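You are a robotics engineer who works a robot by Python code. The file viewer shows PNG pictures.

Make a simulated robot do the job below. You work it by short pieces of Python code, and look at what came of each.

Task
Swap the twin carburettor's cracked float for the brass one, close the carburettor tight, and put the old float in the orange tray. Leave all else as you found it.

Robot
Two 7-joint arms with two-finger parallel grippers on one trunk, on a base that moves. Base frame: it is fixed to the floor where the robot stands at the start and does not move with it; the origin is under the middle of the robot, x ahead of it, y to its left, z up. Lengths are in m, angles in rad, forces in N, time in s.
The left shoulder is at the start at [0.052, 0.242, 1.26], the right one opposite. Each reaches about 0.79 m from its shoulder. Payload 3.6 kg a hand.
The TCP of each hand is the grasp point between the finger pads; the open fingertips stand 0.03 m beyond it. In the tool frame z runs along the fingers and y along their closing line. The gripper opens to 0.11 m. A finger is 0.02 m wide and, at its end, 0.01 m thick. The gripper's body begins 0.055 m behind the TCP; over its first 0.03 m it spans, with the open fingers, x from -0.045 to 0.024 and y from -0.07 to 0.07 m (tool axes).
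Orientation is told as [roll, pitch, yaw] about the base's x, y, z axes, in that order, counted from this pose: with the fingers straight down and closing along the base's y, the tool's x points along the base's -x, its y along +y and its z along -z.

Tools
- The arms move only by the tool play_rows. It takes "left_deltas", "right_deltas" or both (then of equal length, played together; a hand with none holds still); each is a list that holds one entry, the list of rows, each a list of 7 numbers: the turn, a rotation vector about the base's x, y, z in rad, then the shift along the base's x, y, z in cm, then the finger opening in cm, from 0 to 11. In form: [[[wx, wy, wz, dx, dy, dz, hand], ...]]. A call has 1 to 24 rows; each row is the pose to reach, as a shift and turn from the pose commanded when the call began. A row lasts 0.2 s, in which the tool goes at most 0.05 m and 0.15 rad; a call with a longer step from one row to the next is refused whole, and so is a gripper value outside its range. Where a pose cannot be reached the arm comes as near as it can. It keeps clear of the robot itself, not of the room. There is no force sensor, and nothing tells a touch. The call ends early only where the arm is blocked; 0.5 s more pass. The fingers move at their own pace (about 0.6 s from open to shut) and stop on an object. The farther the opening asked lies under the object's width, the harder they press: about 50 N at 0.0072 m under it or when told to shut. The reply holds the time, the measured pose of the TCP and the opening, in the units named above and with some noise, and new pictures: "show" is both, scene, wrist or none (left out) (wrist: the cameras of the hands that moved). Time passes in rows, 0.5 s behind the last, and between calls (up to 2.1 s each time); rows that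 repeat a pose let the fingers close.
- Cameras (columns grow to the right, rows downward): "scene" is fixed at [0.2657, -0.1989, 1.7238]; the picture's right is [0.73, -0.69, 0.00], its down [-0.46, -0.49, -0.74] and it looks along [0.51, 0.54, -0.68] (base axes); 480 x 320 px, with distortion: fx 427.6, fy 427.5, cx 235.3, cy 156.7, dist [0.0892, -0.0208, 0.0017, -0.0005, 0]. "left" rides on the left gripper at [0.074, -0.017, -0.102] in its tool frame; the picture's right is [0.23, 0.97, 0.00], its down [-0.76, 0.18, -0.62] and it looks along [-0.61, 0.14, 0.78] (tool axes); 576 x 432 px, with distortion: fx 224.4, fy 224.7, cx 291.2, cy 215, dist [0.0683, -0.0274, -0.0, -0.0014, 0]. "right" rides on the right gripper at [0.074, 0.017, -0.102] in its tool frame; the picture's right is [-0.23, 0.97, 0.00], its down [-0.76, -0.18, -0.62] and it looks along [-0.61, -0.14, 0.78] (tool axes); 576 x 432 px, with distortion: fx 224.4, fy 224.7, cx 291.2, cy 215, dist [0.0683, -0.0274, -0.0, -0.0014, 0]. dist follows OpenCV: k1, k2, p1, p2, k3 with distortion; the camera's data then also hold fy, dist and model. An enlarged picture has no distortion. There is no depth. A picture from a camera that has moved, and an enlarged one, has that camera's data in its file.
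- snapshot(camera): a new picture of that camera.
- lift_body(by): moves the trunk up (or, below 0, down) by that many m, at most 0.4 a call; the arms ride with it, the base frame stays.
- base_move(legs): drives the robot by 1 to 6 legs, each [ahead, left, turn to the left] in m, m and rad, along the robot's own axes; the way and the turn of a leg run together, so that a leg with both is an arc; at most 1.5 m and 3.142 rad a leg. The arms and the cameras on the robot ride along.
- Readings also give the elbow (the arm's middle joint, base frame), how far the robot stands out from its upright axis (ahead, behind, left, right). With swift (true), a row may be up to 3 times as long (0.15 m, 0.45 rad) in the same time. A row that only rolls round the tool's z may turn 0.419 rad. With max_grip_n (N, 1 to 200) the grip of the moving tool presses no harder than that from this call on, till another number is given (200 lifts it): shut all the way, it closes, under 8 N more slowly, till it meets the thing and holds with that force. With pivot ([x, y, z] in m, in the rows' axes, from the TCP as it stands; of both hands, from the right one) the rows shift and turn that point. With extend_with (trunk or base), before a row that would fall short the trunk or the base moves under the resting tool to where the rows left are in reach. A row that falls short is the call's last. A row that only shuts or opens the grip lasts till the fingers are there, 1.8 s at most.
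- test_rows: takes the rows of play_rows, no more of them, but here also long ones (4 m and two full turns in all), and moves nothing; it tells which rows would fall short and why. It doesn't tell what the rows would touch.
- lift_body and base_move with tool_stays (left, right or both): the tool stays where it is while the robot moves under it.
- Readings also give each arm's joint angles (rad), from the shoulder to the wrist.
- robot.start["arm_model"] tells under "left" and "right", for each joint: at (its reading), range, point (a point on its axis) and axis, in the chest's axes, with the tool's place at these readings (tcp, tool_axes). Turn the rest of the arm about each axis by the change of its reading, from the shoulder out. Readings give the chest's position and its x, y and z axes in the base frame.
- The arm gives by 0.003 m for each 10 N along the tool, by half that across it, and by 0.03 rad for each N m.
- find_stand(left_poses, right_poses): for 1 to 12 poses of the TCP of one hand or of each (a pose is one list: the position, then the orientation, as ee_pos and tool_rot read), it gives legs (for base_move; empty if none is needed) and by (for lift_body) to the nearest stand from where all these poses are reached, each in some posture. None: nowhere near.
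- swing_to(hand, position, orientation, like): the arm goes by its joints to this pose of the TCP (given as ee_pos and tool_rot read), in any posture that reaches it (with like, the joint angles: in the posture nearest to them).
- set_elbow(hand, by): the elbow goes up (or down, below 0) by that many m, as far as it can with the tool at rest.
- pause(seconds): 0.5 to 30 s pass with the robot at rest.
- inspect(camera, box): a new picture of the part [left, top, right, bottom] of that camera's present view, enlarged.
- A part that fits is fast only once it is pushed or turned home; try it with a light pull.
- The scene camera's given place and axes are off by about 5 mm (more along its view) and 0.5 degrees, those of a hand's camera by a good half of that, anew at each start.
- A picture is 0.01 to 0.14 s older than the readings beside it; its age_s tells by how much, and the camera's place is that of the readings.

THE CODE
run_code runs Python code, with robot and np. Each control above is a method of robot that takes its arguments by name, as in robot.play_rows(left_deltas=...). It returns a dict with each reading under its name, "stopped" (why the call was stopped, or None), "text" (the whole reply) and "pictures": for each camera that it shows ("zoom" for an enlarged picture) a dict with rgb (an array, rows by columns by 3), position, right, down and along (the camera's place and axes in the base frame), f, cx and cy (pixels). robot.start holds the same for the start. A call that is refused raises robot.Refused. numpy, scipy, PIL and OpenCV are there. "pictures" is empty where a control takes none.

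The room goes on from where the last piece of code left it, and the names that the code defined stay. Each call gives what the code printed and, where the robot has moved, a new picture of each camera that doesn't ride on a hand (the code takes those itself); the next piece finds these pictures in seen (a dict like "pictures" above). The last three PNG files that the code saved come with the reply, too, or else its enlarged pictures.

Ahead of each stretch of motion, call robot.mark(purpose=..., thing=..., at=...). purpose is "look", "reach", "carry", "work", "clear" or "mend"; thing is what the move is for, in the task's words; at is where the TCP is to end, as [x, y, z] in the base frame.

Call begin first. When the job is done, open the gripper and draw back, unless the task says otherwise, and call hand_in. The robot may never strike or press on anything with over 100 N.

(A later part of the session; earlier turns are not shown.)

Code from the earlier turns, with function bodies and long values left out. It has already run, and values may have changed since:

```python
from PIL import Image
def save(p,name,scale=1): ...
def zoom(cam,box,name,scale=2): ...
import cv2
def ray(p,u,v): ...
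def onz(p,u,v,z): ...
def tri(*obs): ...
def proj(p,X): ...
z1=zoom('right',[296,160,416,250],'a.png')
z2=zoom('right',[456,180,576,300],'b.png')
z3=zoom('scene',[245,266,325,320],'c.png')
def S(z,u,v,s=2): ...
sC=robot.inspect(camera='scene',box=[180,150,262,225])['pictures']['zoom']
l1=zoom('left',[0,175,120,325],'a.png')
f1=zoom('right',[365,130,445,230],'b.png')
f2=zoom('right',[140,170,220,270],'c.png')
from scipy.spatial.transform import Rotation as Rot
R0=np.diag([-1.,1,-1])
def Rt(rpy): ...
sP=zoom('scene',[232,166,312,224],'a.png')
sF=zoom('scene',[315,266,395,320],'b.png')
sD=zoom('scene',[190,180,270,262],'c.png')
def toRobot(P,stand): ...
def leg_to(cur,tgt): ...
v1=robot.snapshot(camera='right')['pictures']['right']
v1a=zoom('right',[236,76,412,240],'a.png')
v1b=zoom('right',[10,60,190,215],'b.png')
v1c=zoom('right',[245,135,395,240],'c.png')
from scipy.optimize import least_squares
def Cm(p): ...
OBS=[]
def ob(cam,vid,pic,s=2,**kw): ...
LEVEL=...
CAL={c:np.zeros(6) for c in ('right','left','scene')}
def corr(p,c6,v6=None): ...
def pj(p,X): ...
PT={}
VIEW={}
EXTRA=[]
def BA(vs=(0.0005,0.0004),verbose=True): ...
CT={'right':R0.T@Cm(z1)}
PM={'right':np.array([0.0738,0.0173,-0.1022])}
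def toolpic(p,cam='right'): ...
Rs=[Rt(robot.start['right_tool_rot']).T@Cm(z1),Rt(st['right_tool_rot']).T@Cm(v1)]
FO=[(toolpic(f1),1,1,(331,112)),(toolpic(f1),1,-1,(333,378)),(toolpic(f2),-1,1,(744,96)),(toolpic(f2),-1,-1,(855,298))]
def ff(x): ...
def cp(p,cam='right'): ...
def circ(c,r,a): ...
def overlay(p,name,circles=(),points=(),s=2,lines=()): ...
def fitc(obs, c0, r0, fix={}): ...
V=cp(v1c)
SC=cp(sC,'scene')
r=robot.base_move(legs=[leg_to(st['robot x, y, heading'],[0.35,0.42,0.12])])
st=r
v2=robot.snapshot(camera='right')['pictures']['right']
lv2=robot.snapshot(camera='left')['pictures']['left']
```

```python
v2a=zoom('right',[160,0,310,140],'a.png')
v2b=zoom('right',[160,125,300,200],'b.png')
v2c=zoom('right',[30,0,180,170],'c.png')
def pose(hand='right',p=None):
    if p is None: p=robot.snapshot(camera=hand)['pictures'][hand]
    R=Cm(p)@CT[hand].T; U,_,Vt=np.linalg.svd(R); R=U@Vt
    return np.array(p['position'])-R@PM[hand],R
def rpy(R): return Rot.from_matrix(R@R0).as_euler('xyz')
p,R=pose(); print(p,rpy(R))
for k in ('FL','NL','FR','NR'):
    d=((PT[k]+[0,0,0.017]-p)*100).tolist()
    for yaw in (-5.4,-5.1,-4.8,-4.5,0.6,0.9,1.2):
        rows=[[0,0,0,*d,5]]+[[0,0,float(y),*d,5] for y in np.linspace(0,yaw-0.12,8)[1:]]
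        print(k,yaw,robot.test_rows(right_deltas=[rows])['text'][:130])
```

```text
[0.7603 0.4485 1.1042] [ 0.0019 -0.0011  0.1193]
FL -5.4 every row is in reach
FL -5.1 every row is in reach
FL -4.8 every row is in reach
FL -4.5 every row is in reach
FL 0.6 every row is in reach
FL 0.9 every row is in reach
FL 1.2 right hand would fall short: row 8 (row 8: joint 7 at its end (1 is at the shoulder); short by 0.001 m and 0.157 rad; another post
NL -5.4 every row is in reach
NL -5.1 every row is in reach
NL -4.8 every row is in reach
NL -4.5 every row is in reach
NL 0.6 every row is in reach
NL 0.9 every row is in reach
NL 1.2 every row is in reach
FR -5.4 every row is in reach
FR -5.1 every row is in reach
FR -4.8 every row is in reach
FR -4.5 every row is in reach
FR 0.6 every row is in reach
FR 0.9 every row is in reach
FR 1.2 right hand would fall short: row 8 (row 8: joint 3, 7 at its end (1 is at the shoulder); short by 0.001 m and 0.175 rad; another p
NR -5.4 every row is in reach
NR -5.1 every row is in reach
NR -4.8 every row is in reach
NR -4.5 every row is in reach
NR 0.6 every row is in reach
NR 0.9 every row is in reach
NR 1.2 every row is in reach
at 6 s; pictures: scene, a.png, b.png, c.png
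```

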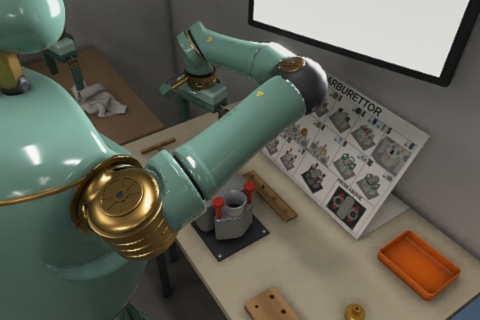

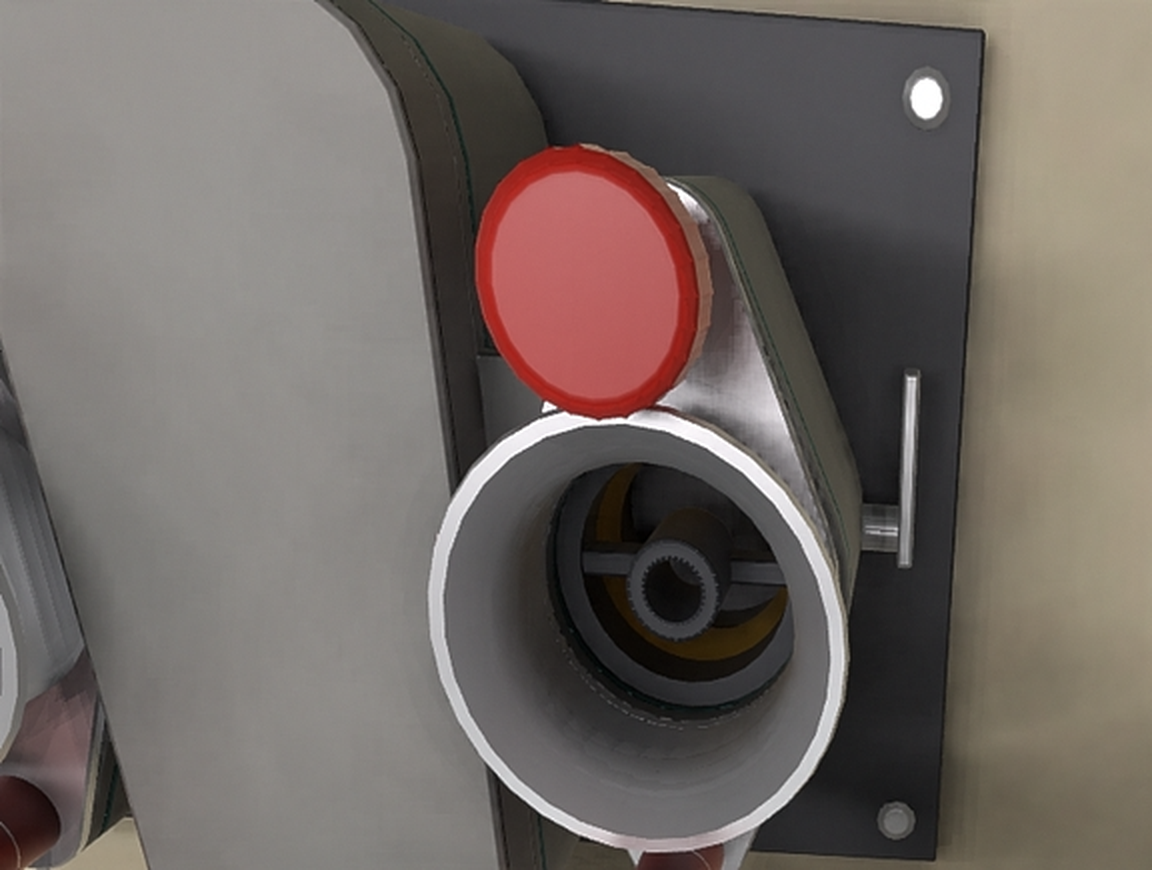

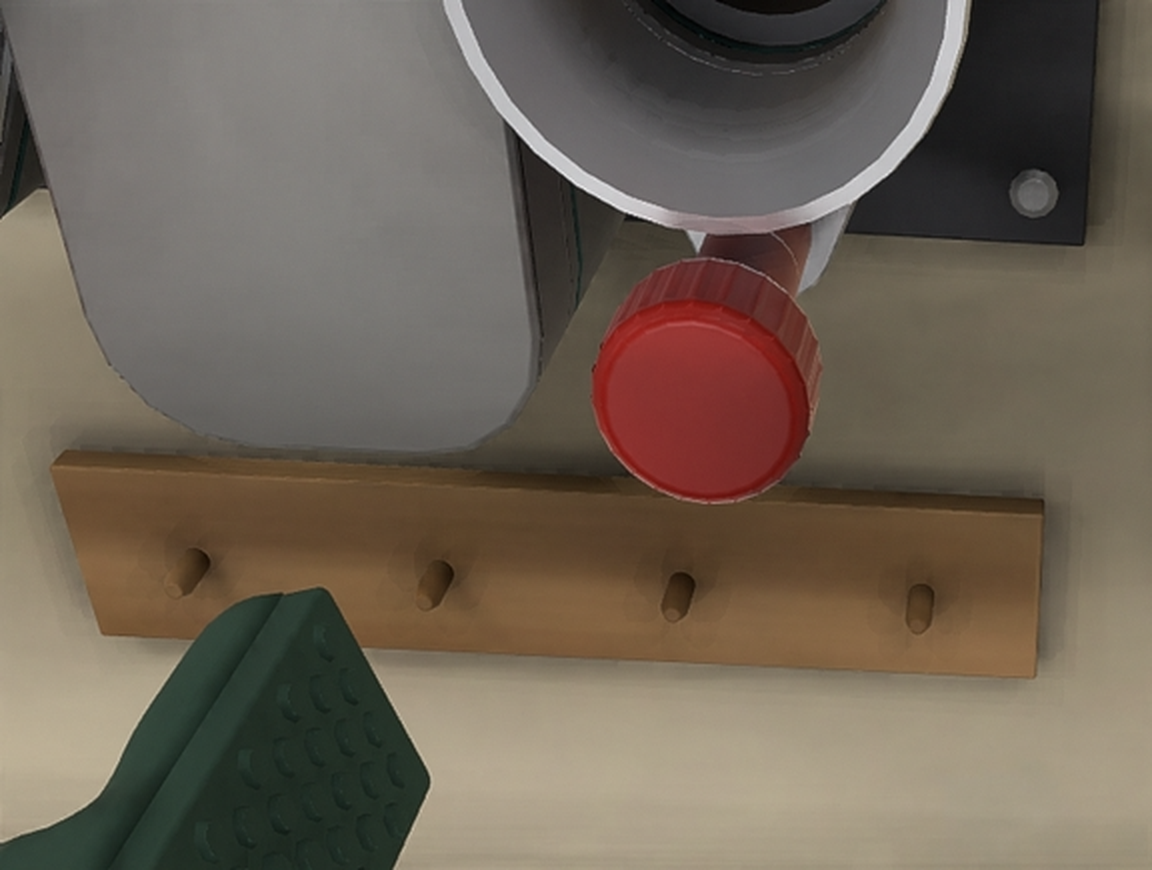

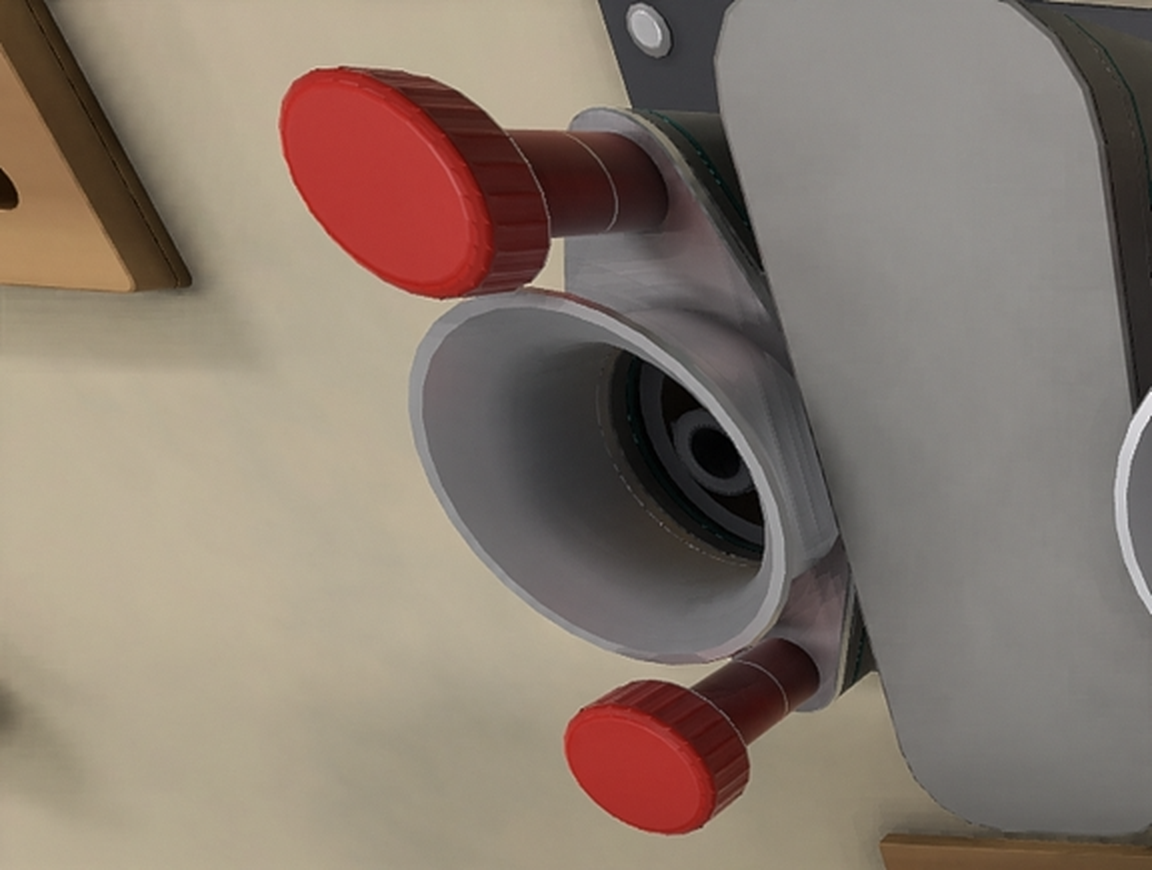

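```python
ob('right','r2',v2a,NL=(586,280),snl=(926,98),sfl=(896,820),cnl=(985,30))
ob('right','r2',v2b,FL=(700,405),p1=(919,627),p2=(674,615),p3=(426,603),p4=(175,590),bfr=(103,634),bnr=(52,466),bfl=(1036,677),sfl=(1033,194))
ob('right','r2',v2c,NR=(377,183),FR=(636,773),snr=(646,27))
LEVEL[1].append('sfl')
RAD={k:0.0102 for k in ('NR','NL','FR','FL')}
ANG=np.linspace(0,2*np.pi,32,endpoint=False)
def pjn(p,n,X):
    if n in RAD:
        uv=pj(p,circ(X,RAD[n],ANG)); return (uv.max(0)+uv.min(0))/2
    return pj(p,X)[0]
FING={'w':0.01}
def fing_res(c,v,P):
    res=[]
    for p,sy,sx,uv in FO: res+=list((pj(corr(p,c['right']),[sx*0.0098,sy*0.0553,0.03])[0]*2+.5-uv)/12)
    return res
EXTRA[:]=[fing_res]
def BA(vs=(0.0003,0.0002),verbose=True,show=None):
    names=sorted({o[0] for o in OBS}); vids=sorted({o[2] for o in OBS if o[1]!='scene'})
    for n in names:
        if n not in PT:
            oo=[(o[3],o[4],o[5]) for o in OBS if o[0]==n]
            PT[n]=tri(*oo)[0] if len({o[2] for o in OBS if o[0]==n})>1 else onz(*oo[0],0.9)
    cams=['right','left','scene']
    x0=np.concatenate([CAL[c] for c in cams]+[VIEW.get(v,np.zeros(6)) for v in vids]+[PT[n] for n in names])
    def un(x):
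        c={k:x[6*i:6*i+6] for i,k in enumerate(cams)}
        v={k:x[18+6*i:24+6*i] for i,k in enumerate(vids)}
        b=18+6*len(vids); P={k:x[b+3*i:b+3*i+3] for i,k in enumerate(names)}
        return c,v,P
    def f(x):
        c,v,P=un(x);res=[];cache={}
        for n,cam,vid,p,u,w in OBS:
            if id(p) not in cache: cache[id(p)]=corr(p,c[cam],v.get(vid))
            res+=list((pjn(cache[id(p)],n,P[n])-[u,w])/0.6)
        for k in cams:
            s=1 if k=='scene' else .6
            res+=list(c[k][:3]/(0.007*s))+list(c[k][3:]/(np.array([.004,.004,.007])*s))
        for k in vids: res+=list(v[k][:3]/vs[0])+list(v[k][3:]/vs[1])
        for g in LEVEL:
            g=[k for k in g if k in P]
            if g: m=np.mean([P[k][2] for k in g]); res+=[(P[k][2]-m)/0.0002 for k in g]
        for e in EXTRA: res+=list(e(c,v,P))
        return np.array(res)
    s=least_squares(f,x0,x_scale=1e-3,loss='soft_l1',f_scale=2,max_nfev=25)
    c,v,P=un(s.x); CAL.update(c);VIEW.update(v);PT.update(P)
    sd=np.sqrt(np.diag(np.linalg.pinv(s.jac.T@s.jac))); cs,_,Ps=un(sd)
    rr=s.fun[:2*len(OBS)].reshape(-1,2)*.6
    if verbose:
        print('rms px',np.sqrt((rr**2).mean()),'cost',s.cost)
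        print('bad',[(o[0],o[2],np.round(e,1).tolist()) for o,e in zip(OBS,rr) if np.abs(e).max()>1.3])
        for k in cams: print(k,CAL[k],cs[k])
        print('max view corr',np.abs(np.array(list(VIEW.values()))).max(0))
        for k in (show or names): print(k,PT[k],Ps[k])
BA(show=['FL','NL','FR','NR','p1','p2','p3','p4','bfl','cnl','hA','brass'])
LOG={'right':[(robot.start['right_ee_pos'],robot.start['right_tool_rot'],z1),(st['right_ee_pos'],st['right_tool_rot'],v2)],'left':[(robot.start['left_ee_pos'],robot.start['left_tool_rot'],l1),(st['left_ee_pos'],st['left_tool_rot'],lv2)]}
CMD={'right':[np.array([0.7603,0.4485,1.1042]),0.1193,11.0]}
def rows_for(hand,W):
    p0,y0,_=CMD[hand]
    return [[0.,0.,float(y-y0),*((np.array(p)-p0)*100).tolist(),float(g)] for p,y,g in W]
def play(W,hand='right',quiet=False,**kw):
    global last,pic
    r=robot.play_rows(**{hand+'_deltas':[rows_for(hand,W)]},**kw); last=r
    CMD[hand]=[np.array(W[-1][0],float),float(W[-1][1]),float(W[-1][2])]
    pic=robot.snapshot(camera=hand)['pictures'][hand]
    LOG[hand].append((r[hand+'_ee_pos'],r[hand+'_tool_rot'],pic))
    p,R=pose(hand,pic); e=rpy(R); e[2]=(e[2]-CMD[hand][1]+np.pi)%(2*np.pi)-np.pi
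    if not quiet or r['stopped']: print('t',r['clock'],'stopped',r['stopped'],'p',p,'err mm',np.round((p-CMD[hand][0])*1000,2),'rot err',e,'gap',r[hand+'_finger_gap'],'j',np.round(r[hand+'_joint angles'],2))
    if r['stopped']: print(r['text']); raise RuntimeError('stopped')
    return p,e
def ease(n,k=2):
    w=np.array([min(i+1,n-i,k+1) for i in range(n)],float); return np.cumsum(w)/w.sum()
def line(A,B,n,k=1):
    return [(np.array(A[0])+(np.array(B[0])-np.array(A[0]))*s,A[1]+(B[1]-A[1])*s,A[2]+(B[2]-A[2])*s) for s in ease(n,k)]
tgt=PT['FL']+[0,0,0.045]
robot.mark(purpose='reach',thing='red nut (far left)',at=(PT['FL']+[0,0,0.016]).tolist())
play(line(CMD['right'],(tgt,-4.85,4.0),14),swift=True)
save(pic,'a.png',2); v3=pic
```

```text
rms px 0.37244768802117595 cost 39.42708994931729
bad []
right [-0.0017  0.0026  0.0031  0.0019  0.0011  0.0056] [0.002  0.0008 0.0008 0.0004 0.0006 0.0011]
left [-0.0014 -0.0019 -0.002   0.001  -0.0004 -0.0045] [0.0029 0.003  0.0026 0.0016 0.0016 0.0026]
scene [ 0.0031 -0.006   0.0011 -0.0039  0.0005  0.0113] [0.0014 0.0016 0.0016 0.0016 0.0015 0.0012]
max view corr [0.0004 0.0002 0.0002 0.0001 0.0006 0.    ]
FL [0.7779 0.4054 1.0001] [0.0007 0.0005 0.0011]
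NL [0.6945 0.4194 1.0001] [0.0007 0.0005 0.0011]
FR [0.7586 0.2909 1.0001] [0.0007 0.0005 0.0011]
NR [0.6755 0.3045 1.0001] [0.0007 0.0005 0.0011]
p1 [0.8877 0.4048 0.8679] [0.0009 0.0006 0.0012]
p2 [0.8795 0.3554 0.8679] [0.0009 0.0006 0.0012]
p3 [0.8709 0.3059 0.8679] [0.0009 0.0006 0.0012]
p4 [0.8624 0.2565 0.8679] [0.0009 0.0006 0.0012]
bfl [0.9115 0.4262 0.8543] [0.0009 0.0006 0.0012]
cnl [0.67   0.4714 0.8541] [0.0008 0.0006 0.0011]
hA [ 0.6155 -0.002   0.8644] [0.0009 0.0006 0.0011]
brass [ 0.7541 -0.03    0.8858] [0.0009 0.0006 0.0012]
t 9.4 stopped None p [0.7768 0.4051 1.0442] err mm [-1.12 -0.3  -0.91] rot err [ 0.0004 -0.0033 -0.0051] gap 0.0402 j [ 1.4   0.41 -1.34  1.84 -2.54  2.18  2.45]
at 9 s; pictures: scene, a.png
```

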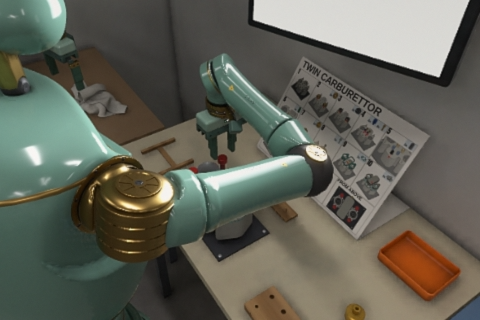

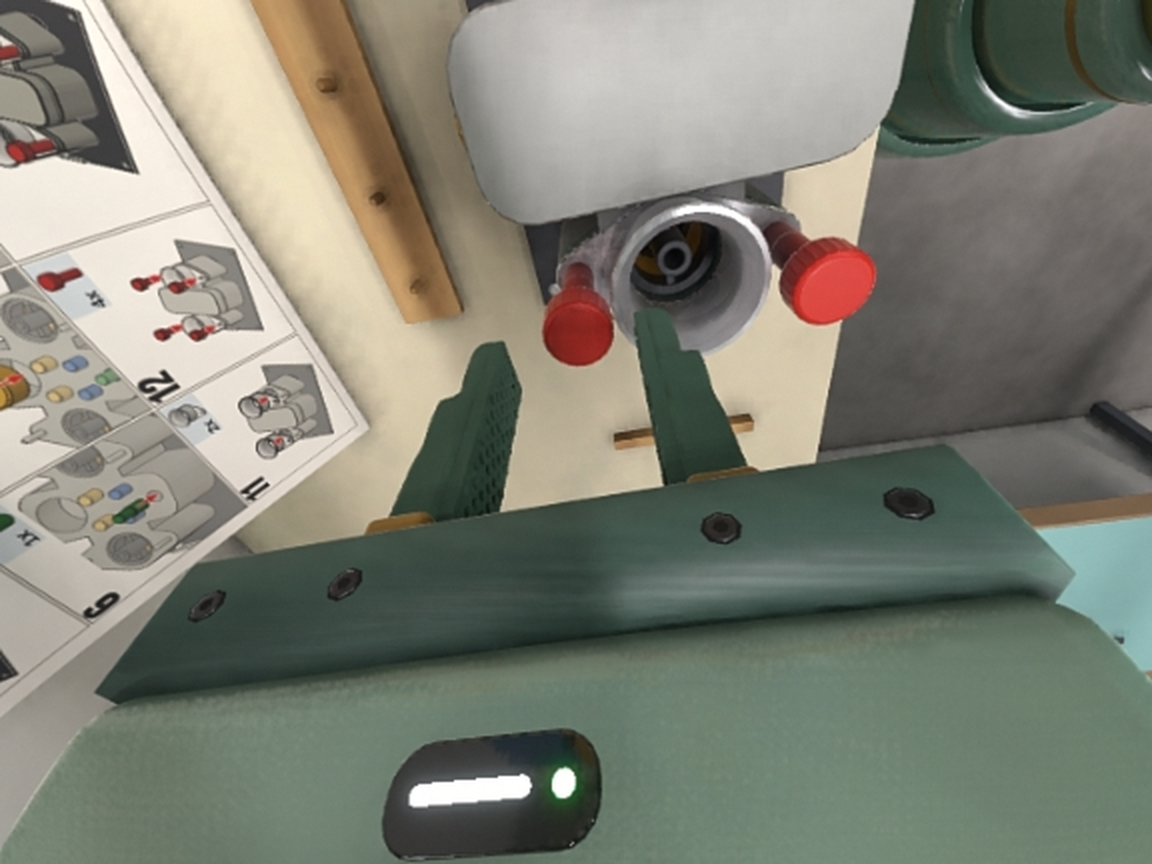

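```python
v3a=zoom('right',[232,120,352,210],'a.png')
v3b=zoom('right',[335,95,445,180],'b.png')
v3c=zoom('right',[120,25,260,170],'c.png')
```

```text
at 9 s; pictures: a.png, b.png, c.png
```

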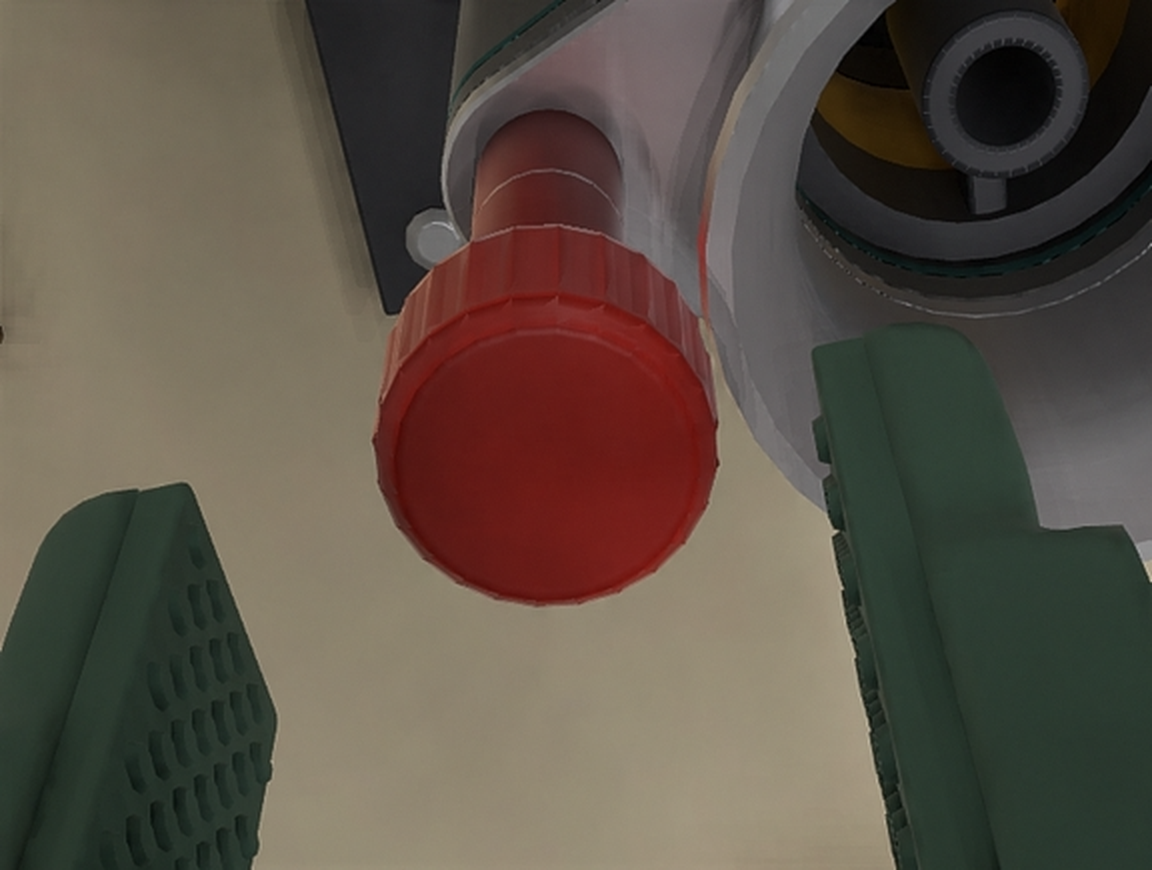

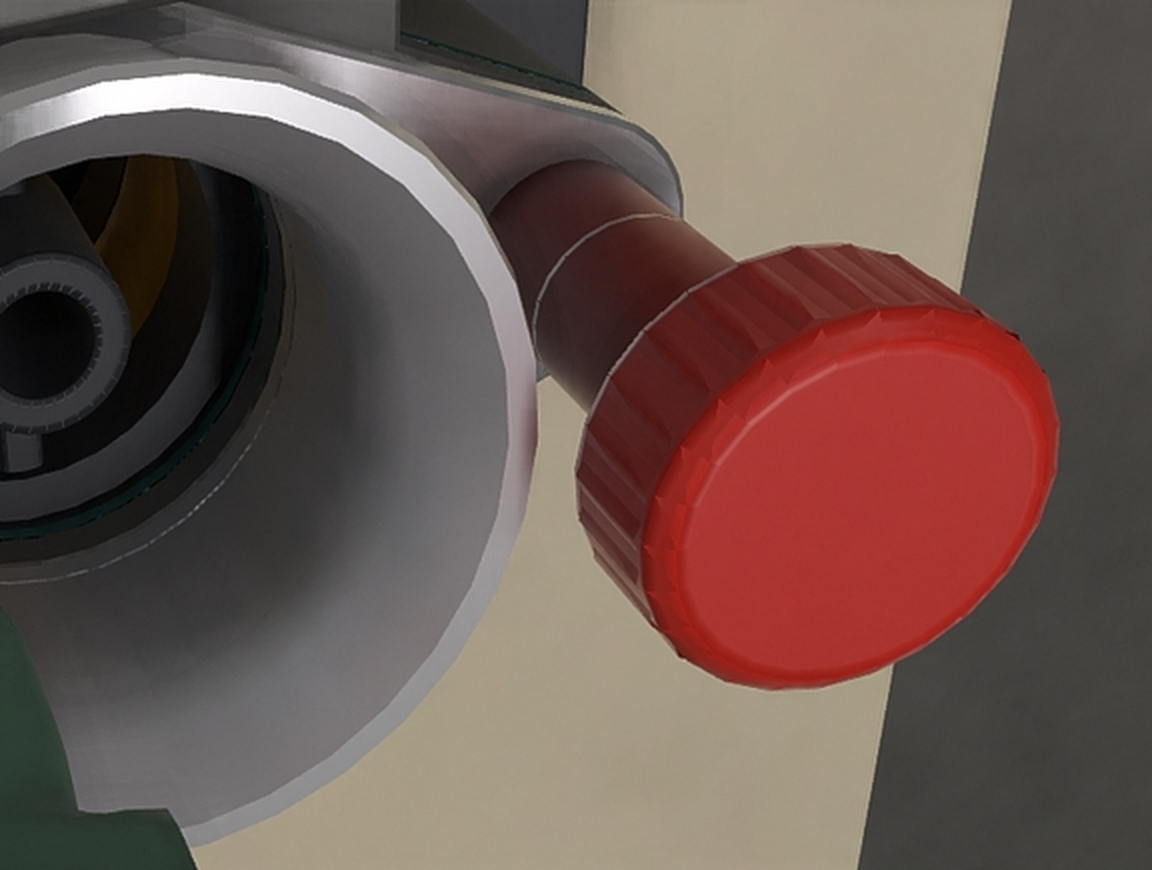

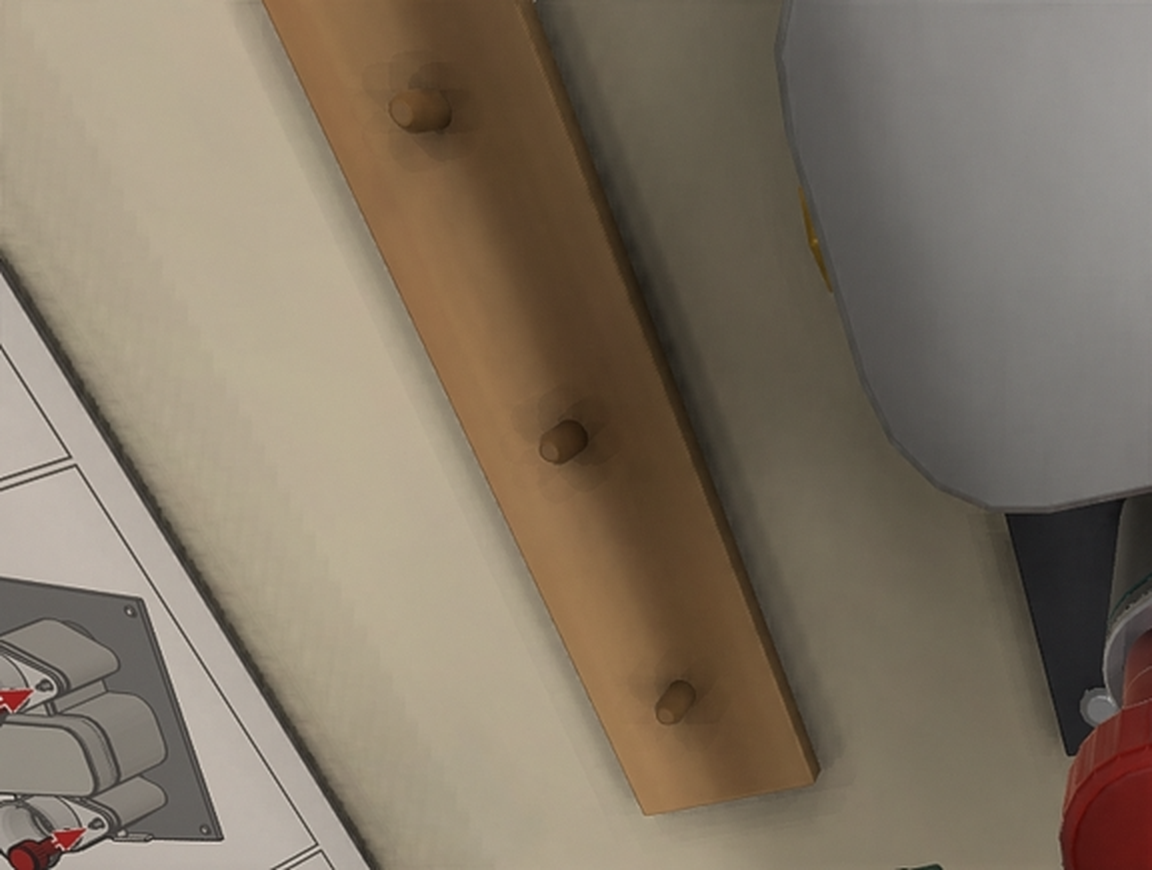

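```python
ob('right','r3',v3a,FL=(547.5,461.5),sfl=(435,241))
ob('right','r3',v3b,NL=(859,506))
ob('right','r3',v3c,p3=(402,110),p2=(551,451),p1=(668,712),bfl=(645,815),sfl=(1099,708))
def mount(hand):
    Rs=[Rt(r).T@Cm(p) for e,r,p in LOG[hand]]
    C=Rot.from_matrix(Rs).mean().as_matrix()
    Ps=np.array([(Cm(p)@C.T).T@(np.array(p['position'])-np.array(e)) for e,r,p in LOG[hand]])
    return C,Ps.mean(0),Ps.std(0),len(Ps)
print(mount('right'))
FO2=[(toolpic(v3a),1,1,(811,349)),(toolpic(v3a),-1,1,(188,483)),(toolpic(v3a),-1,-1,(277,718))]
def ff(x):
    c=np.r_[CAL['right'][:3],x[:3]]; res=[]
    for F,g in ((FO,0.1098),(FO2,0.0402)):
        for p,sy,sx,uv in F:
            res+=list(pj(corr(p,c),[sx*x[3],sy*(g/2+x[4]),0.03])[0]*2+.5-uv)
    return res
EXTRA[:]=[]
BA(show=['FL','NL','FR','NR','p1','p2','p3','p4','bfl','cnl','hA','brass'])
s=least_squares(ff,[0,0,0,0.01,0],x_scale=1e-3); print(s.x,np.round(s.fun,1))
print(VIEW)
```

```text
(array([[-0.2258, -0.7622, -0.6067],
       [ 0.9742, -0.1778, -0.1392],
       [-0.0017, -0.6225,  0.7827]]), array([ 0.0735,  0.0184, -0.1029]), array([0.0008, 0.0006, 0.0003]), 3)
rms px 0.8532304937098465 cost 139.58125197814917
bad [('NR', 'r0', [1.7, 1.3]), ('bfl', 'r1', [-1.6, 0.5]), ('NL', 's', [-1.0, -1.7]), ('NL', 'r2', [2.7, 2.1]), ('p3', 'r2', [-1.0, -1.5]), ('p3', 'r3', [-2.2, 5.3]), ('p2', 'r3', [-1.3, 3.3]), ('p1', 'r3', [-0.2, 3.7]), ('bfl', 'r3', [1.6, 1.8])]
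right [-0.0067 -0.0003  0.0007  0.0019  0.0001  0.0029] [0.0012 0.0007 0.0007 0.0003 0.0015 0.0019]
left [-0.0031 -0.0041 -0.0025  0.0013 -0.0006 -0.0067] [0.0031 0.0033 0.0028 0.0016 0.0018 0.003 ]
scene [ 0.0015 -0.0021 -0.0024 -0.0087 -0.0016  0.0085] [0.0014 0.0014 0.0012 0.0015 0.0021 0.0018]
max view corr [0.0004 0.0004 0.0023 0.0001 0.0007 0.0004]
FL [0.7761 0.4049 1.0022] [0.0003 0.0003 0.0024]
NL [0.6934 0.4196 1.0022] [0.0004 0.0004 0.0024]
FR [0.757  0.2903 1.0022] [0.0004 0.0003 0.0024]
NR [0.6739 0.304  1.002 ] [0.0003 0.0003 0.0024]
p1 [0.8863 0.4033 0.8704] [0.0005 0.0004 0.0025]
p2 [0.878  0.354  0.8704] [0.0005 0.0004 0.0025]
p3 [0.8693 0.3046 0.8705] [0.0005 0.0004 0.0025]
p4 [0.8614 0.2552 0.8705] [0.0005 0.0004 0.0025]
bfl [0.9105 0.4245 0.8567] [0.0005 0.0004 0.0025]
cnl [0.6691 0.4702 0.8552] [0.0003 0.0004 0.0024]
hA [ 0.6144 -0.0031  0.8672] [0.0005 0.0004 0.0024]
brass [ 0.7529 -0.0312  0.8891] [0.0006 0.0005 0.0025]
[0.0026 0.0005 0.0051 0.0097 0.0006] [  0.5  -0.2  -2.  -10.1  -0.6   0.7   2.3   3.9  -0.6  -0.1  -0.9   0.4
   1.5   5.6]
{'l0': array([-0., -0., -0., -0.,  0.,  0.]), 'r0': array([-0.    , -0.0002, -0.0003,  0.    , -0.0001,  0.0002]), 'r1': array([ 0.0004,  0.0001,  0.    , -0.0001,  0.0007, -0.0002]), 'r2': array([-0.0002,  0.0004, -0.0004,  0.0001, -0.0002, -0.0004]), 'r3': array([ 0.0002, -0.0003,  0.0023, -0.    , -0.    ,  0.0004])}
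at 9 s; pictures: none, as the robot has not moved
```

```python
for q in (v3,v3a,v3b,v3c,robot.snapshot(camera='right')['pictures']['right']): 
    p,R=pose('right',q); print(p,rpy(R),q['age_s'])
print(last['text'])
BA(vs=(0.002,0.0007),show=['FL','NL','FR','NR','p1','p2','p3','p4','bfl','cnl','hA','brass'])
print(VIEW)
```

```text
[0.7768 0.4051 1.0442] [ 0.0004 -0.0033  1.4281] 0.108
[0.7768 0.4051 1.0442] [ 0.0004 -0.0033  1.4281] 0.108
[0.7768 0.4051 1.0442] [ 0.0004 -0.0033  1.4281] 0.108
[0.7768 0.4051 1.0442] [ 0.0004 -0.0033  1.4281] 0.108
[0.7768 0.4051 1.0442] [ 0.0004 -0.0033  1.4281] 0.108
clock: 9.4
left_ee_pos: [0.6291, 0.8832, 1.0902]
left_tool_rot: [0.001, 0.0, 0.123]
left_finger_gap: 0.1099
left_joint angles: [0.215, 1.777, -0.18, 2.138, 2.234, -1.7, 1.042]
left_elbow: [0.3561, 0.9703, 1.3194]
right_ee_pos: [0.7772, 0.404, 1.0439]
right_tool_rot: [-0.002, -0.003, 1.428]
right_finger_gap: 0.0402
right_joint angles: [1.396, 0.407, -1.335, 1.836, -2.543, 2.183, 2.449]
right_elbow: [0.7283, 0.1225, 1.1887]
right joints allow a turn about the tool's z of: [0.698, -5.76]
trunk travel left (down, up): [-0.375, 0.388]
robot x, y, heading: [0.3474, 0.4184, 0.125]
stands out: [0.484, 0.301, 0.62, 0.401]
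chest position: [0.3819, 0.4199, 1.2595]
chest axes: [[0.9886, 0.1202, -0.0902], [-0.1207, 0.9927, -0.0001], [0.0895, 0.011, 0.9959]]
rms px 0.3567843841201465 cost 49.75610611418815
bad []
right [-0.0036  0.0031  0.      0.0007  0.0005  0.0021] [0.0017 0.0017 0.0018 0.0007 0.0015 0.0021]
left [-0.0011 -0.0018 -0.003   0.0007 -0.0009 -0.0076] [0.0032 0.0033 0.0032 0.0017 0.0019 0.0032]
scene [ 0.0031 -0.0076 -0.0014 -0.0036  0.0003  0.0085] [0.0016 0.0018 0.0018 0.0018 0.0022 0.0025]
max view corr [0.0017 0.0021 0.0175 0.0004 0.0004 0.0005]
FL [0.7753 0.4046 1.0027] [0.0008 0.0008 0.0025]
NL [0.6921 0.4183 1.0024] [0.0008 0.0007 0.0025]
FR [0.7563 0.2901 1.0025] [0.0008 0.0008 0.0025]
NR [0.6732 0.3036 1.0026] [0.0008 0.0007 0.0025]
p1 [0.8845 0.4038 0.8709] [0.0011 0.0009 0.0026]
p2 [0.8767 0.3546 0.8709] [0.0011 0.0009 0.0026]
p3 [0.8683 0.3051 0.8709] [0.0011 0.0009 0.0026]
p4 [0.86   0.2557 0.8709] [0.0011 0.0009 0.0026]
bfl [0.9086 0.4253 0.8573] [0.0011 0.001  0.0026]
cnl [0.6676 0.47   0.8563] [0.0008 0.0008 0.0026]
hA [ 0.6142 -0.0034  0.8667] [0.0011 0.0011 0.0025]
brass [ 0.7527 -0.0308  0.8886] [0.0012 0.0012 0.0026]
{'l0': array([-0.0007, -0.0004,  0.0003, -0.0002,  0.    ,  0.0001]), 'r0': array([-0.0011, -0.0006, -0.0028, -0.    , -0.0001,  0.0005]), 'r1': array([ 0.0012, -0.0005, -0.0002, -0.0001,  0.0004, -0.0004]), 'r2': array([-0.0002,  0.0021, -0.001 ,  0.0004, -0.0002, -0.0004]), 'r3': array([ 0.0017, -0.    ,  0.0175, -0.0001, -0.0002,  0.0002])}
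at 9 s; pictures: none, as the robot has not moved
```

```python
r=robot.pause(seconds=0.5); print(r['clock'],r['right_ee_pos'],r['right_tool_rot'])
v4c=zoom('right',[120,25,260,170],'c.png')
p,R=pose('right',v4c); print(p,rpy(R),v4c['age_s'])
LOG['right'].append((r['right_ee_pos'],r['right_tool_rot'],v4c))
g=lambda p:cv2.cvtColor(np.asarray(p['rgb']).astype(np.uint8),cv2.COLOR_RGB2GRAY).astype(np.float32)
print(cv2.phaseCorrelate(g(v3c)[0:128,130:290],g(v4c)[0:128,130:290]))
```

```text
9.9 [0.777, 0.404, 1.0439] [-0.001, -0.001, 1.435]
[0.7768 0.4047 1.0447] [-0.0002 -0.0043  1.4333] 0.085
((-0.058123067354898694, 0.185568505093876), 0.5342347683385015)
at 10 s; pictures: scene, c.png
```

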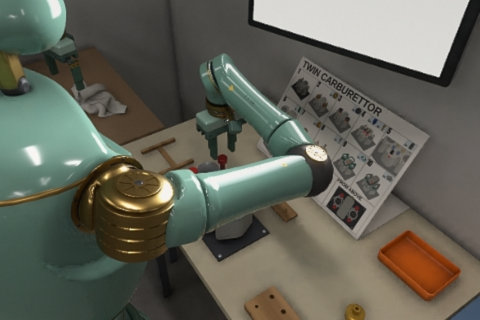

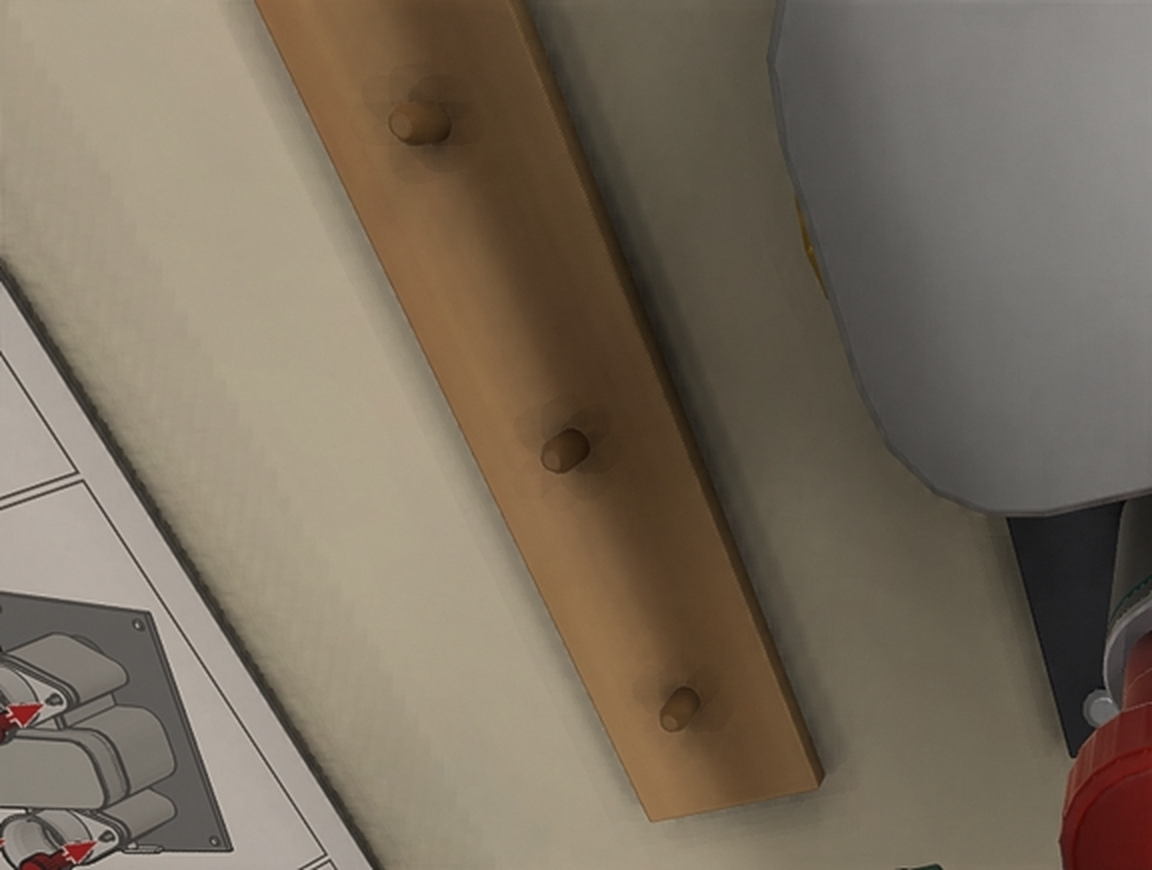

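```python
v4a=zoom('right',[232,120,352,210],'a.png')
v4b=zoom('right',[335,95,445,180],'b.png')
```

```text
at 10 s; pictures: a.png, b.png
```

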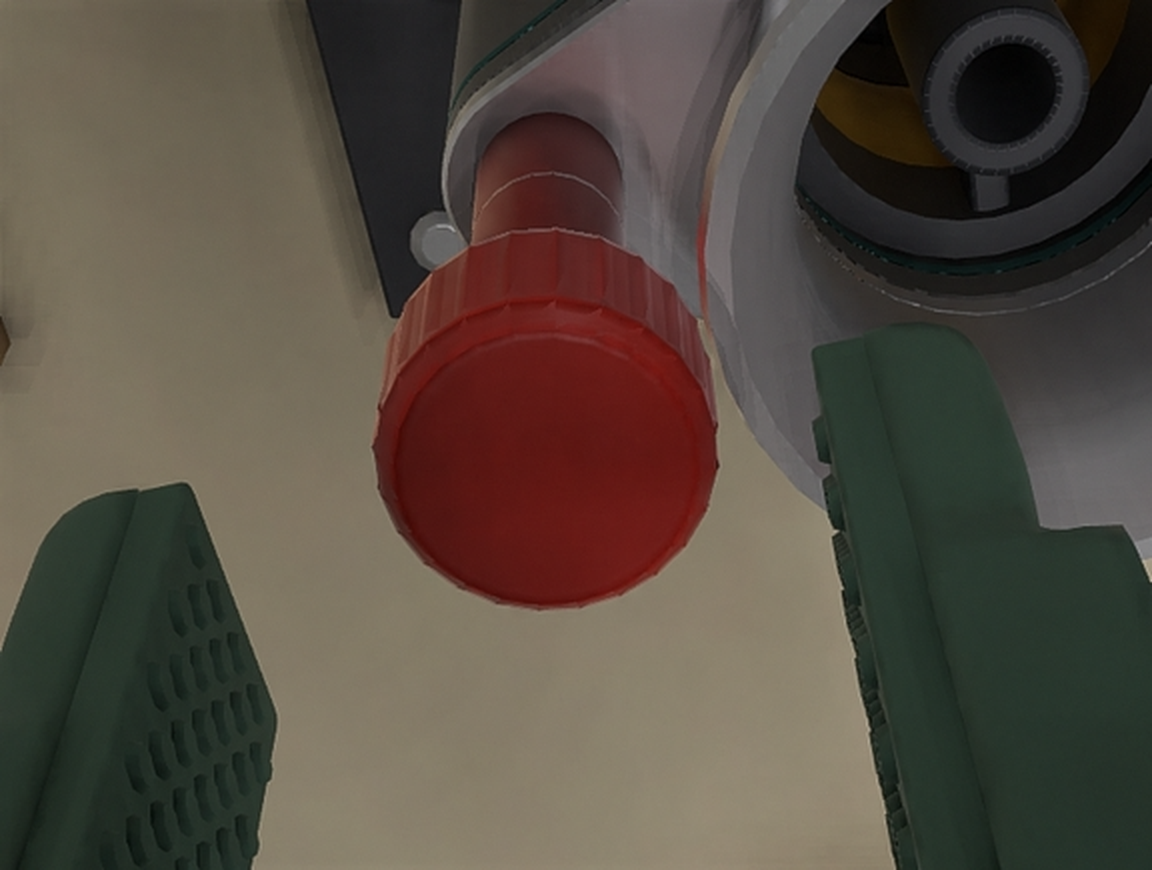

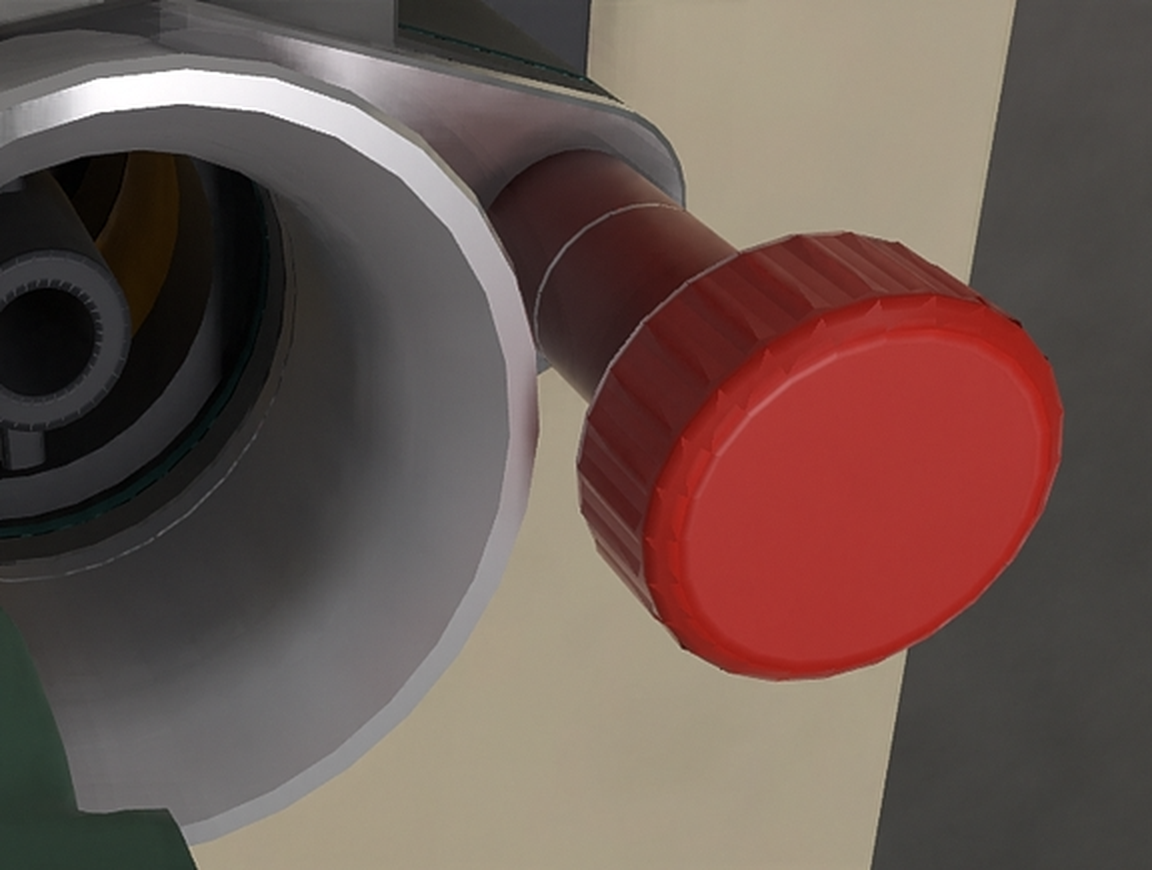

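```python
OBS[:]=[o for o in OBS if o[2]!='r3']; VIEW.pop('r3',None)
ob('right','r4',v4a,FL=(547,465.5),sfl=(439,243))
ob('right','r4',v4b,NL=(862,496))
ob('right','r4',v4c,p3=(401,123),p2=(553,460),p1=(672,719),bfl=(651,821),sfl=(1101,710))
PM['right']=np.array([0.074,0.017,-0.102])
FO=[(toolpic(f1),1,1,(331,112)),(toolpic(f1),1,-1,(333,378)),(toolpic(f2),-1,1,(744,96)),(toolpic(f2),-1,-1,(855,298))]
FO2=[(toolpic(v3a),1,1,(811,349)),(toolpic(v3a),-1,1,(188,483)),(toolpic(v3a),-1,-1,(277,718))]
def fing_res(c,v,P):
    res=[]
    for F,g in ((FO,0.1098),(FO2,0.0402)):
        for p,sy,sx,uv in F: res+=list((pj(corr(p,c['right']),[sx*0.0097,sy*(g/2+0.0006),0.03])[0]*2+.5-uv)/14)
    return res
EXTRA[:]=[]
BA(vs=(0.0006,0.0004),show=['FL','NL'])
s=least_squares(ff,[0,0,0,0.01,0],x_scale=1e-3); print(s.x,np.round(s.fun,1))
EXTRA[:]=[fing_res]
BA(vs=(0.0006,0.0004),show=['FL','NL','FR','NR','p1','p2','p3','p4','bfl','cnl','hA','brass'])
print(VIEW); print(np.round(np.array(fing_res(CAL,0,0))*14,1))
p,R=pose(); print(p,rpy(R),CMD)
```

```text
rms px 0.3842525112806781 cost 42.68882813541531
bad []
right [-0.0041  0.0017  0.0014  0.0016  0.0007  0.0033] [0.0011 0.001  0.001  0.0005 0.0015 0.002 ]
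left [-0.0021 -0.0026 -0.0029  0.0011 -0.0005 -0.0067] [0.003  0.0031 0.0028 0.0016 0.0018 0.003 ]
scene [ 0.0031 -0.0058 -0.0011 -0.005  -0.      0.0095] [0.0014 0.0015 0.0013 0.0016 0.0021 0.0021]
max view corr [0.0007 0.001  0.0008 0.0002 0.0006 0.0003]
FL [0.7764 0.4051 1.0022] [0.0005 0.0005 0.0024]
NL [0.6932 0.4189 1.0019] [0.0004 0.0004 0.0024]
[0.0026 0.0011 0.0051 0.0097 0.0006] [  0.2  -0.5  -2.3 -10.6  -0.6   1.    1.9   4.5  -0.2  -0.3  -0.4   0.4
   1.6   5.8]
rms px 0.38333092751102676 cost 46.14643048222135
bad []
right [-0.0039  0.0021  0.0009  0.0021  0.0012  0.0035] [0.0011 0.0009 0.001  0.0003 0.0005 0.0009]
left [-0.0023 -0.0021 -0.0035  0.0011 -0.0002 -0.0064] [0.003  0.0031 0.0028 0.0016 0.0016 0.0027]
scene [ 0.0029 -0.0065 -0.0014 -0.0045 -0.0008  0.0104] [0.0014 0.0014 0.0013 0.0015 0.0015 0.0013]
max view corr [0.0006 0.0012 0.0007 0.0004 0.0006 0.0003]
FL [0.7765 0.4057 1.0024] [0.0004 0.0004 0.0009]
NL [0.6934 0.4194 1.0022] [0.0004 0.0004 0.0009]
FR [0.7575 0.2912 1.0023] [0.0005 0.0004 0.0009]
NR [0.6745 0.3047 1.0022] [0.0004 0.0004 0.0009]
p1 [0.8858 0.4047 0.8707] [0.0006 0.0005 0.0011]
p2 [0.8779 0.3555 0.8707] [0.0006 0.0005 0.0011]
p3 [0.8696 0.306  0.8707] [0.0006 0.0005 0.0011]
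p4 [0.8613 0.2567 0.8707] [0.0006 0.0005 0.0011]
bfl [0.9099 0.4261 0.857 ] [0.0007 0.0005 0.0011]
cnl [0.669 0.471 0.856] [0.0005 0.0005 0.001 ]
hA [ 0.6153 -0.002   0.8668] [0.0007 0.0006 0.001 ]
brass [ 0.7537 -0.0296  0.8886] [0.0008 0.0006 0.0011]
{'l0': array([-0.0001, -0.0001,  0.    , -0.    ,  0.    ,  0.    ]), 'r0': array([-0.0002, -0.0004, -0.0007,  0.0001, -0.0001,  0.0003]), 'r1': array([ 0.0006, -0.0001,  0.0003, -0.0003,  0.0006, -0.0001]), 'r2': array([-0.0002,  0.0012, -0.0002, -0.0002, -0.0004, -0.0003]), 'r4': array([ 0.0002, -0.0004,  0.0004,  0.0004, -0.0001,  0.    ])}
[-2.2  6.8 -4.6 -7.2 13.1  3.2 13.2  4.1  3.8  5.7 10.1  4.3 10.   6.5]
[0.7766 0.4049 1.0449] [-0.0002 -0.0043  1.4333] {'right': [array([0.7779, 0.4054, 1.0451]), -4.85, 4.0]}
at 10 s; pictures: none, as the robot has not moved
```

```python
def sync(hand='right'):
    p,R=pose(hand); CMD[hand][0]=p; return p
sync()
G=PT['FL']+[0,0,0.016]
robot.mark(purpose='reach',thing='red nut (far left)',at=G.tolist())
W=line(CMD['right'],(G,-4.85,3.6),4)+[(G,-4.85,3.6),(G,-4.85,1.2)]
play(W)
g1=zoom('right',[232,130,352,220],'a.png')
```

```text
t 12.0 stopped None p [0.7767 0.4065 1.018 ] err mm [ 0.15  0.84 -0.44] rot err [ 0.0016 -0.0028  0.0013] gap 0.0231 j [ 1.34  0.4  -1.35  1.83 -2.57  2.14  2.46]
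at 12 s; pictures: scene, a.png
```

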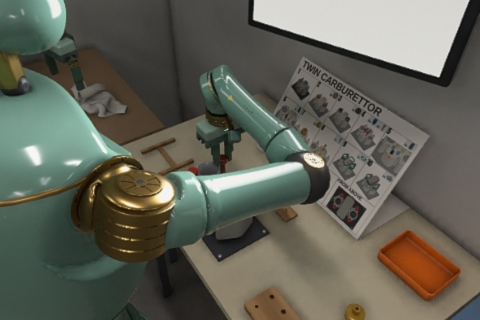

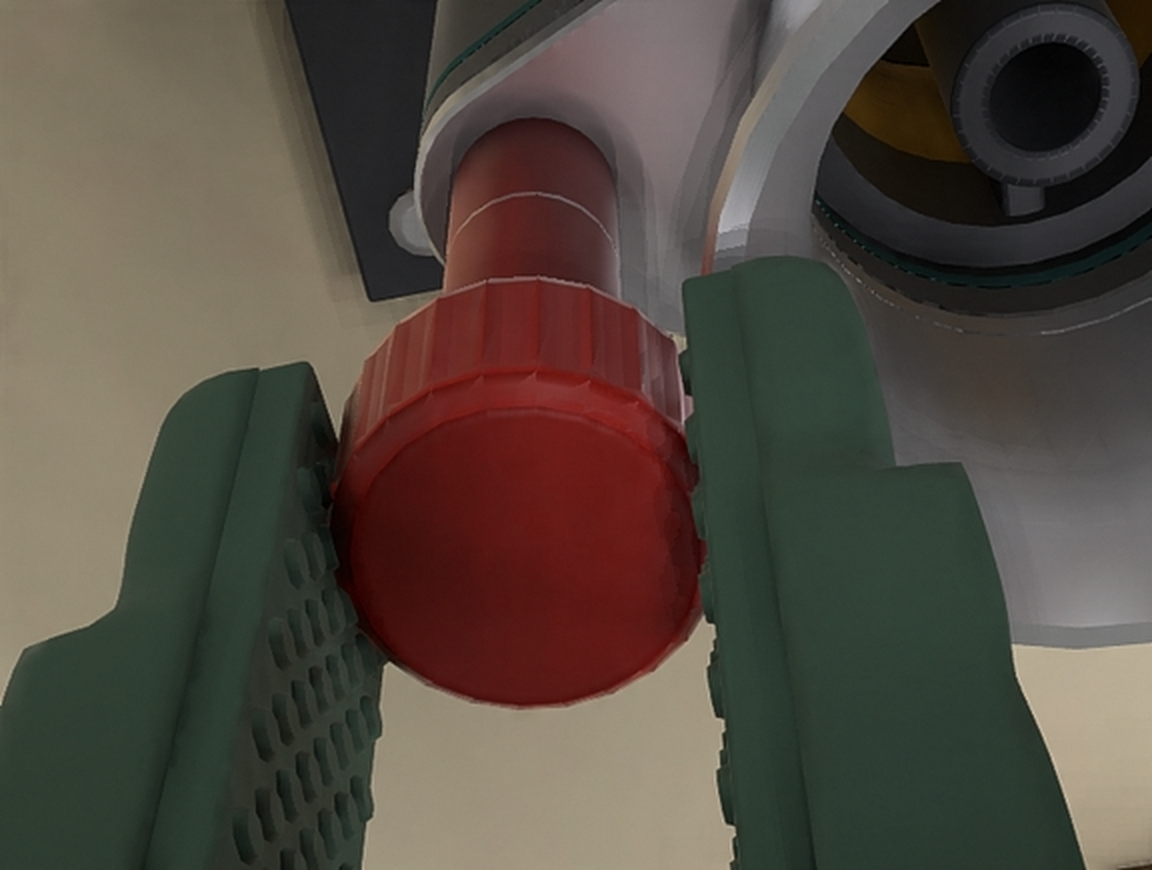

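```python
def sweep(y1,dz,g=None,step=0.41,hand='right',k=1):
    p,y0,g0=CMD[hand]; n=int(np.ceil(abs(y1-y0)/step))
    while np.diff(np.r_[0,ease(n,k)]).max()*abs(y1-y0)>step: n+=1
    return line((p,y0,g0 if g is None else g),(p+[0,0,dz],y1,g0 if g is None else g),n,k)
robot.mark(purpose='work',thing='red nut (far left)',at=(G+[0,0,0.002]).tolist())
W=sweep(0.45,0.0025,k=2)
try: play(W)
except robot.Refused as e:
    print('refused',e); play(W,swift=True)
g2=zoom('right',[232,130,352,220],'a.png')
```

```text
t 15.4 stopped None p [0.7774 0.406  1.0206] err mm [ 0.83  0.31 -0.28] rot err [-0.0012 -0.0002  0.0027] gap 0.0231 j [ 1.88  0.35 -1.99  1.82 -1.85  1.41 -2.47]
at 15 s; pictures: scene, a.png
```

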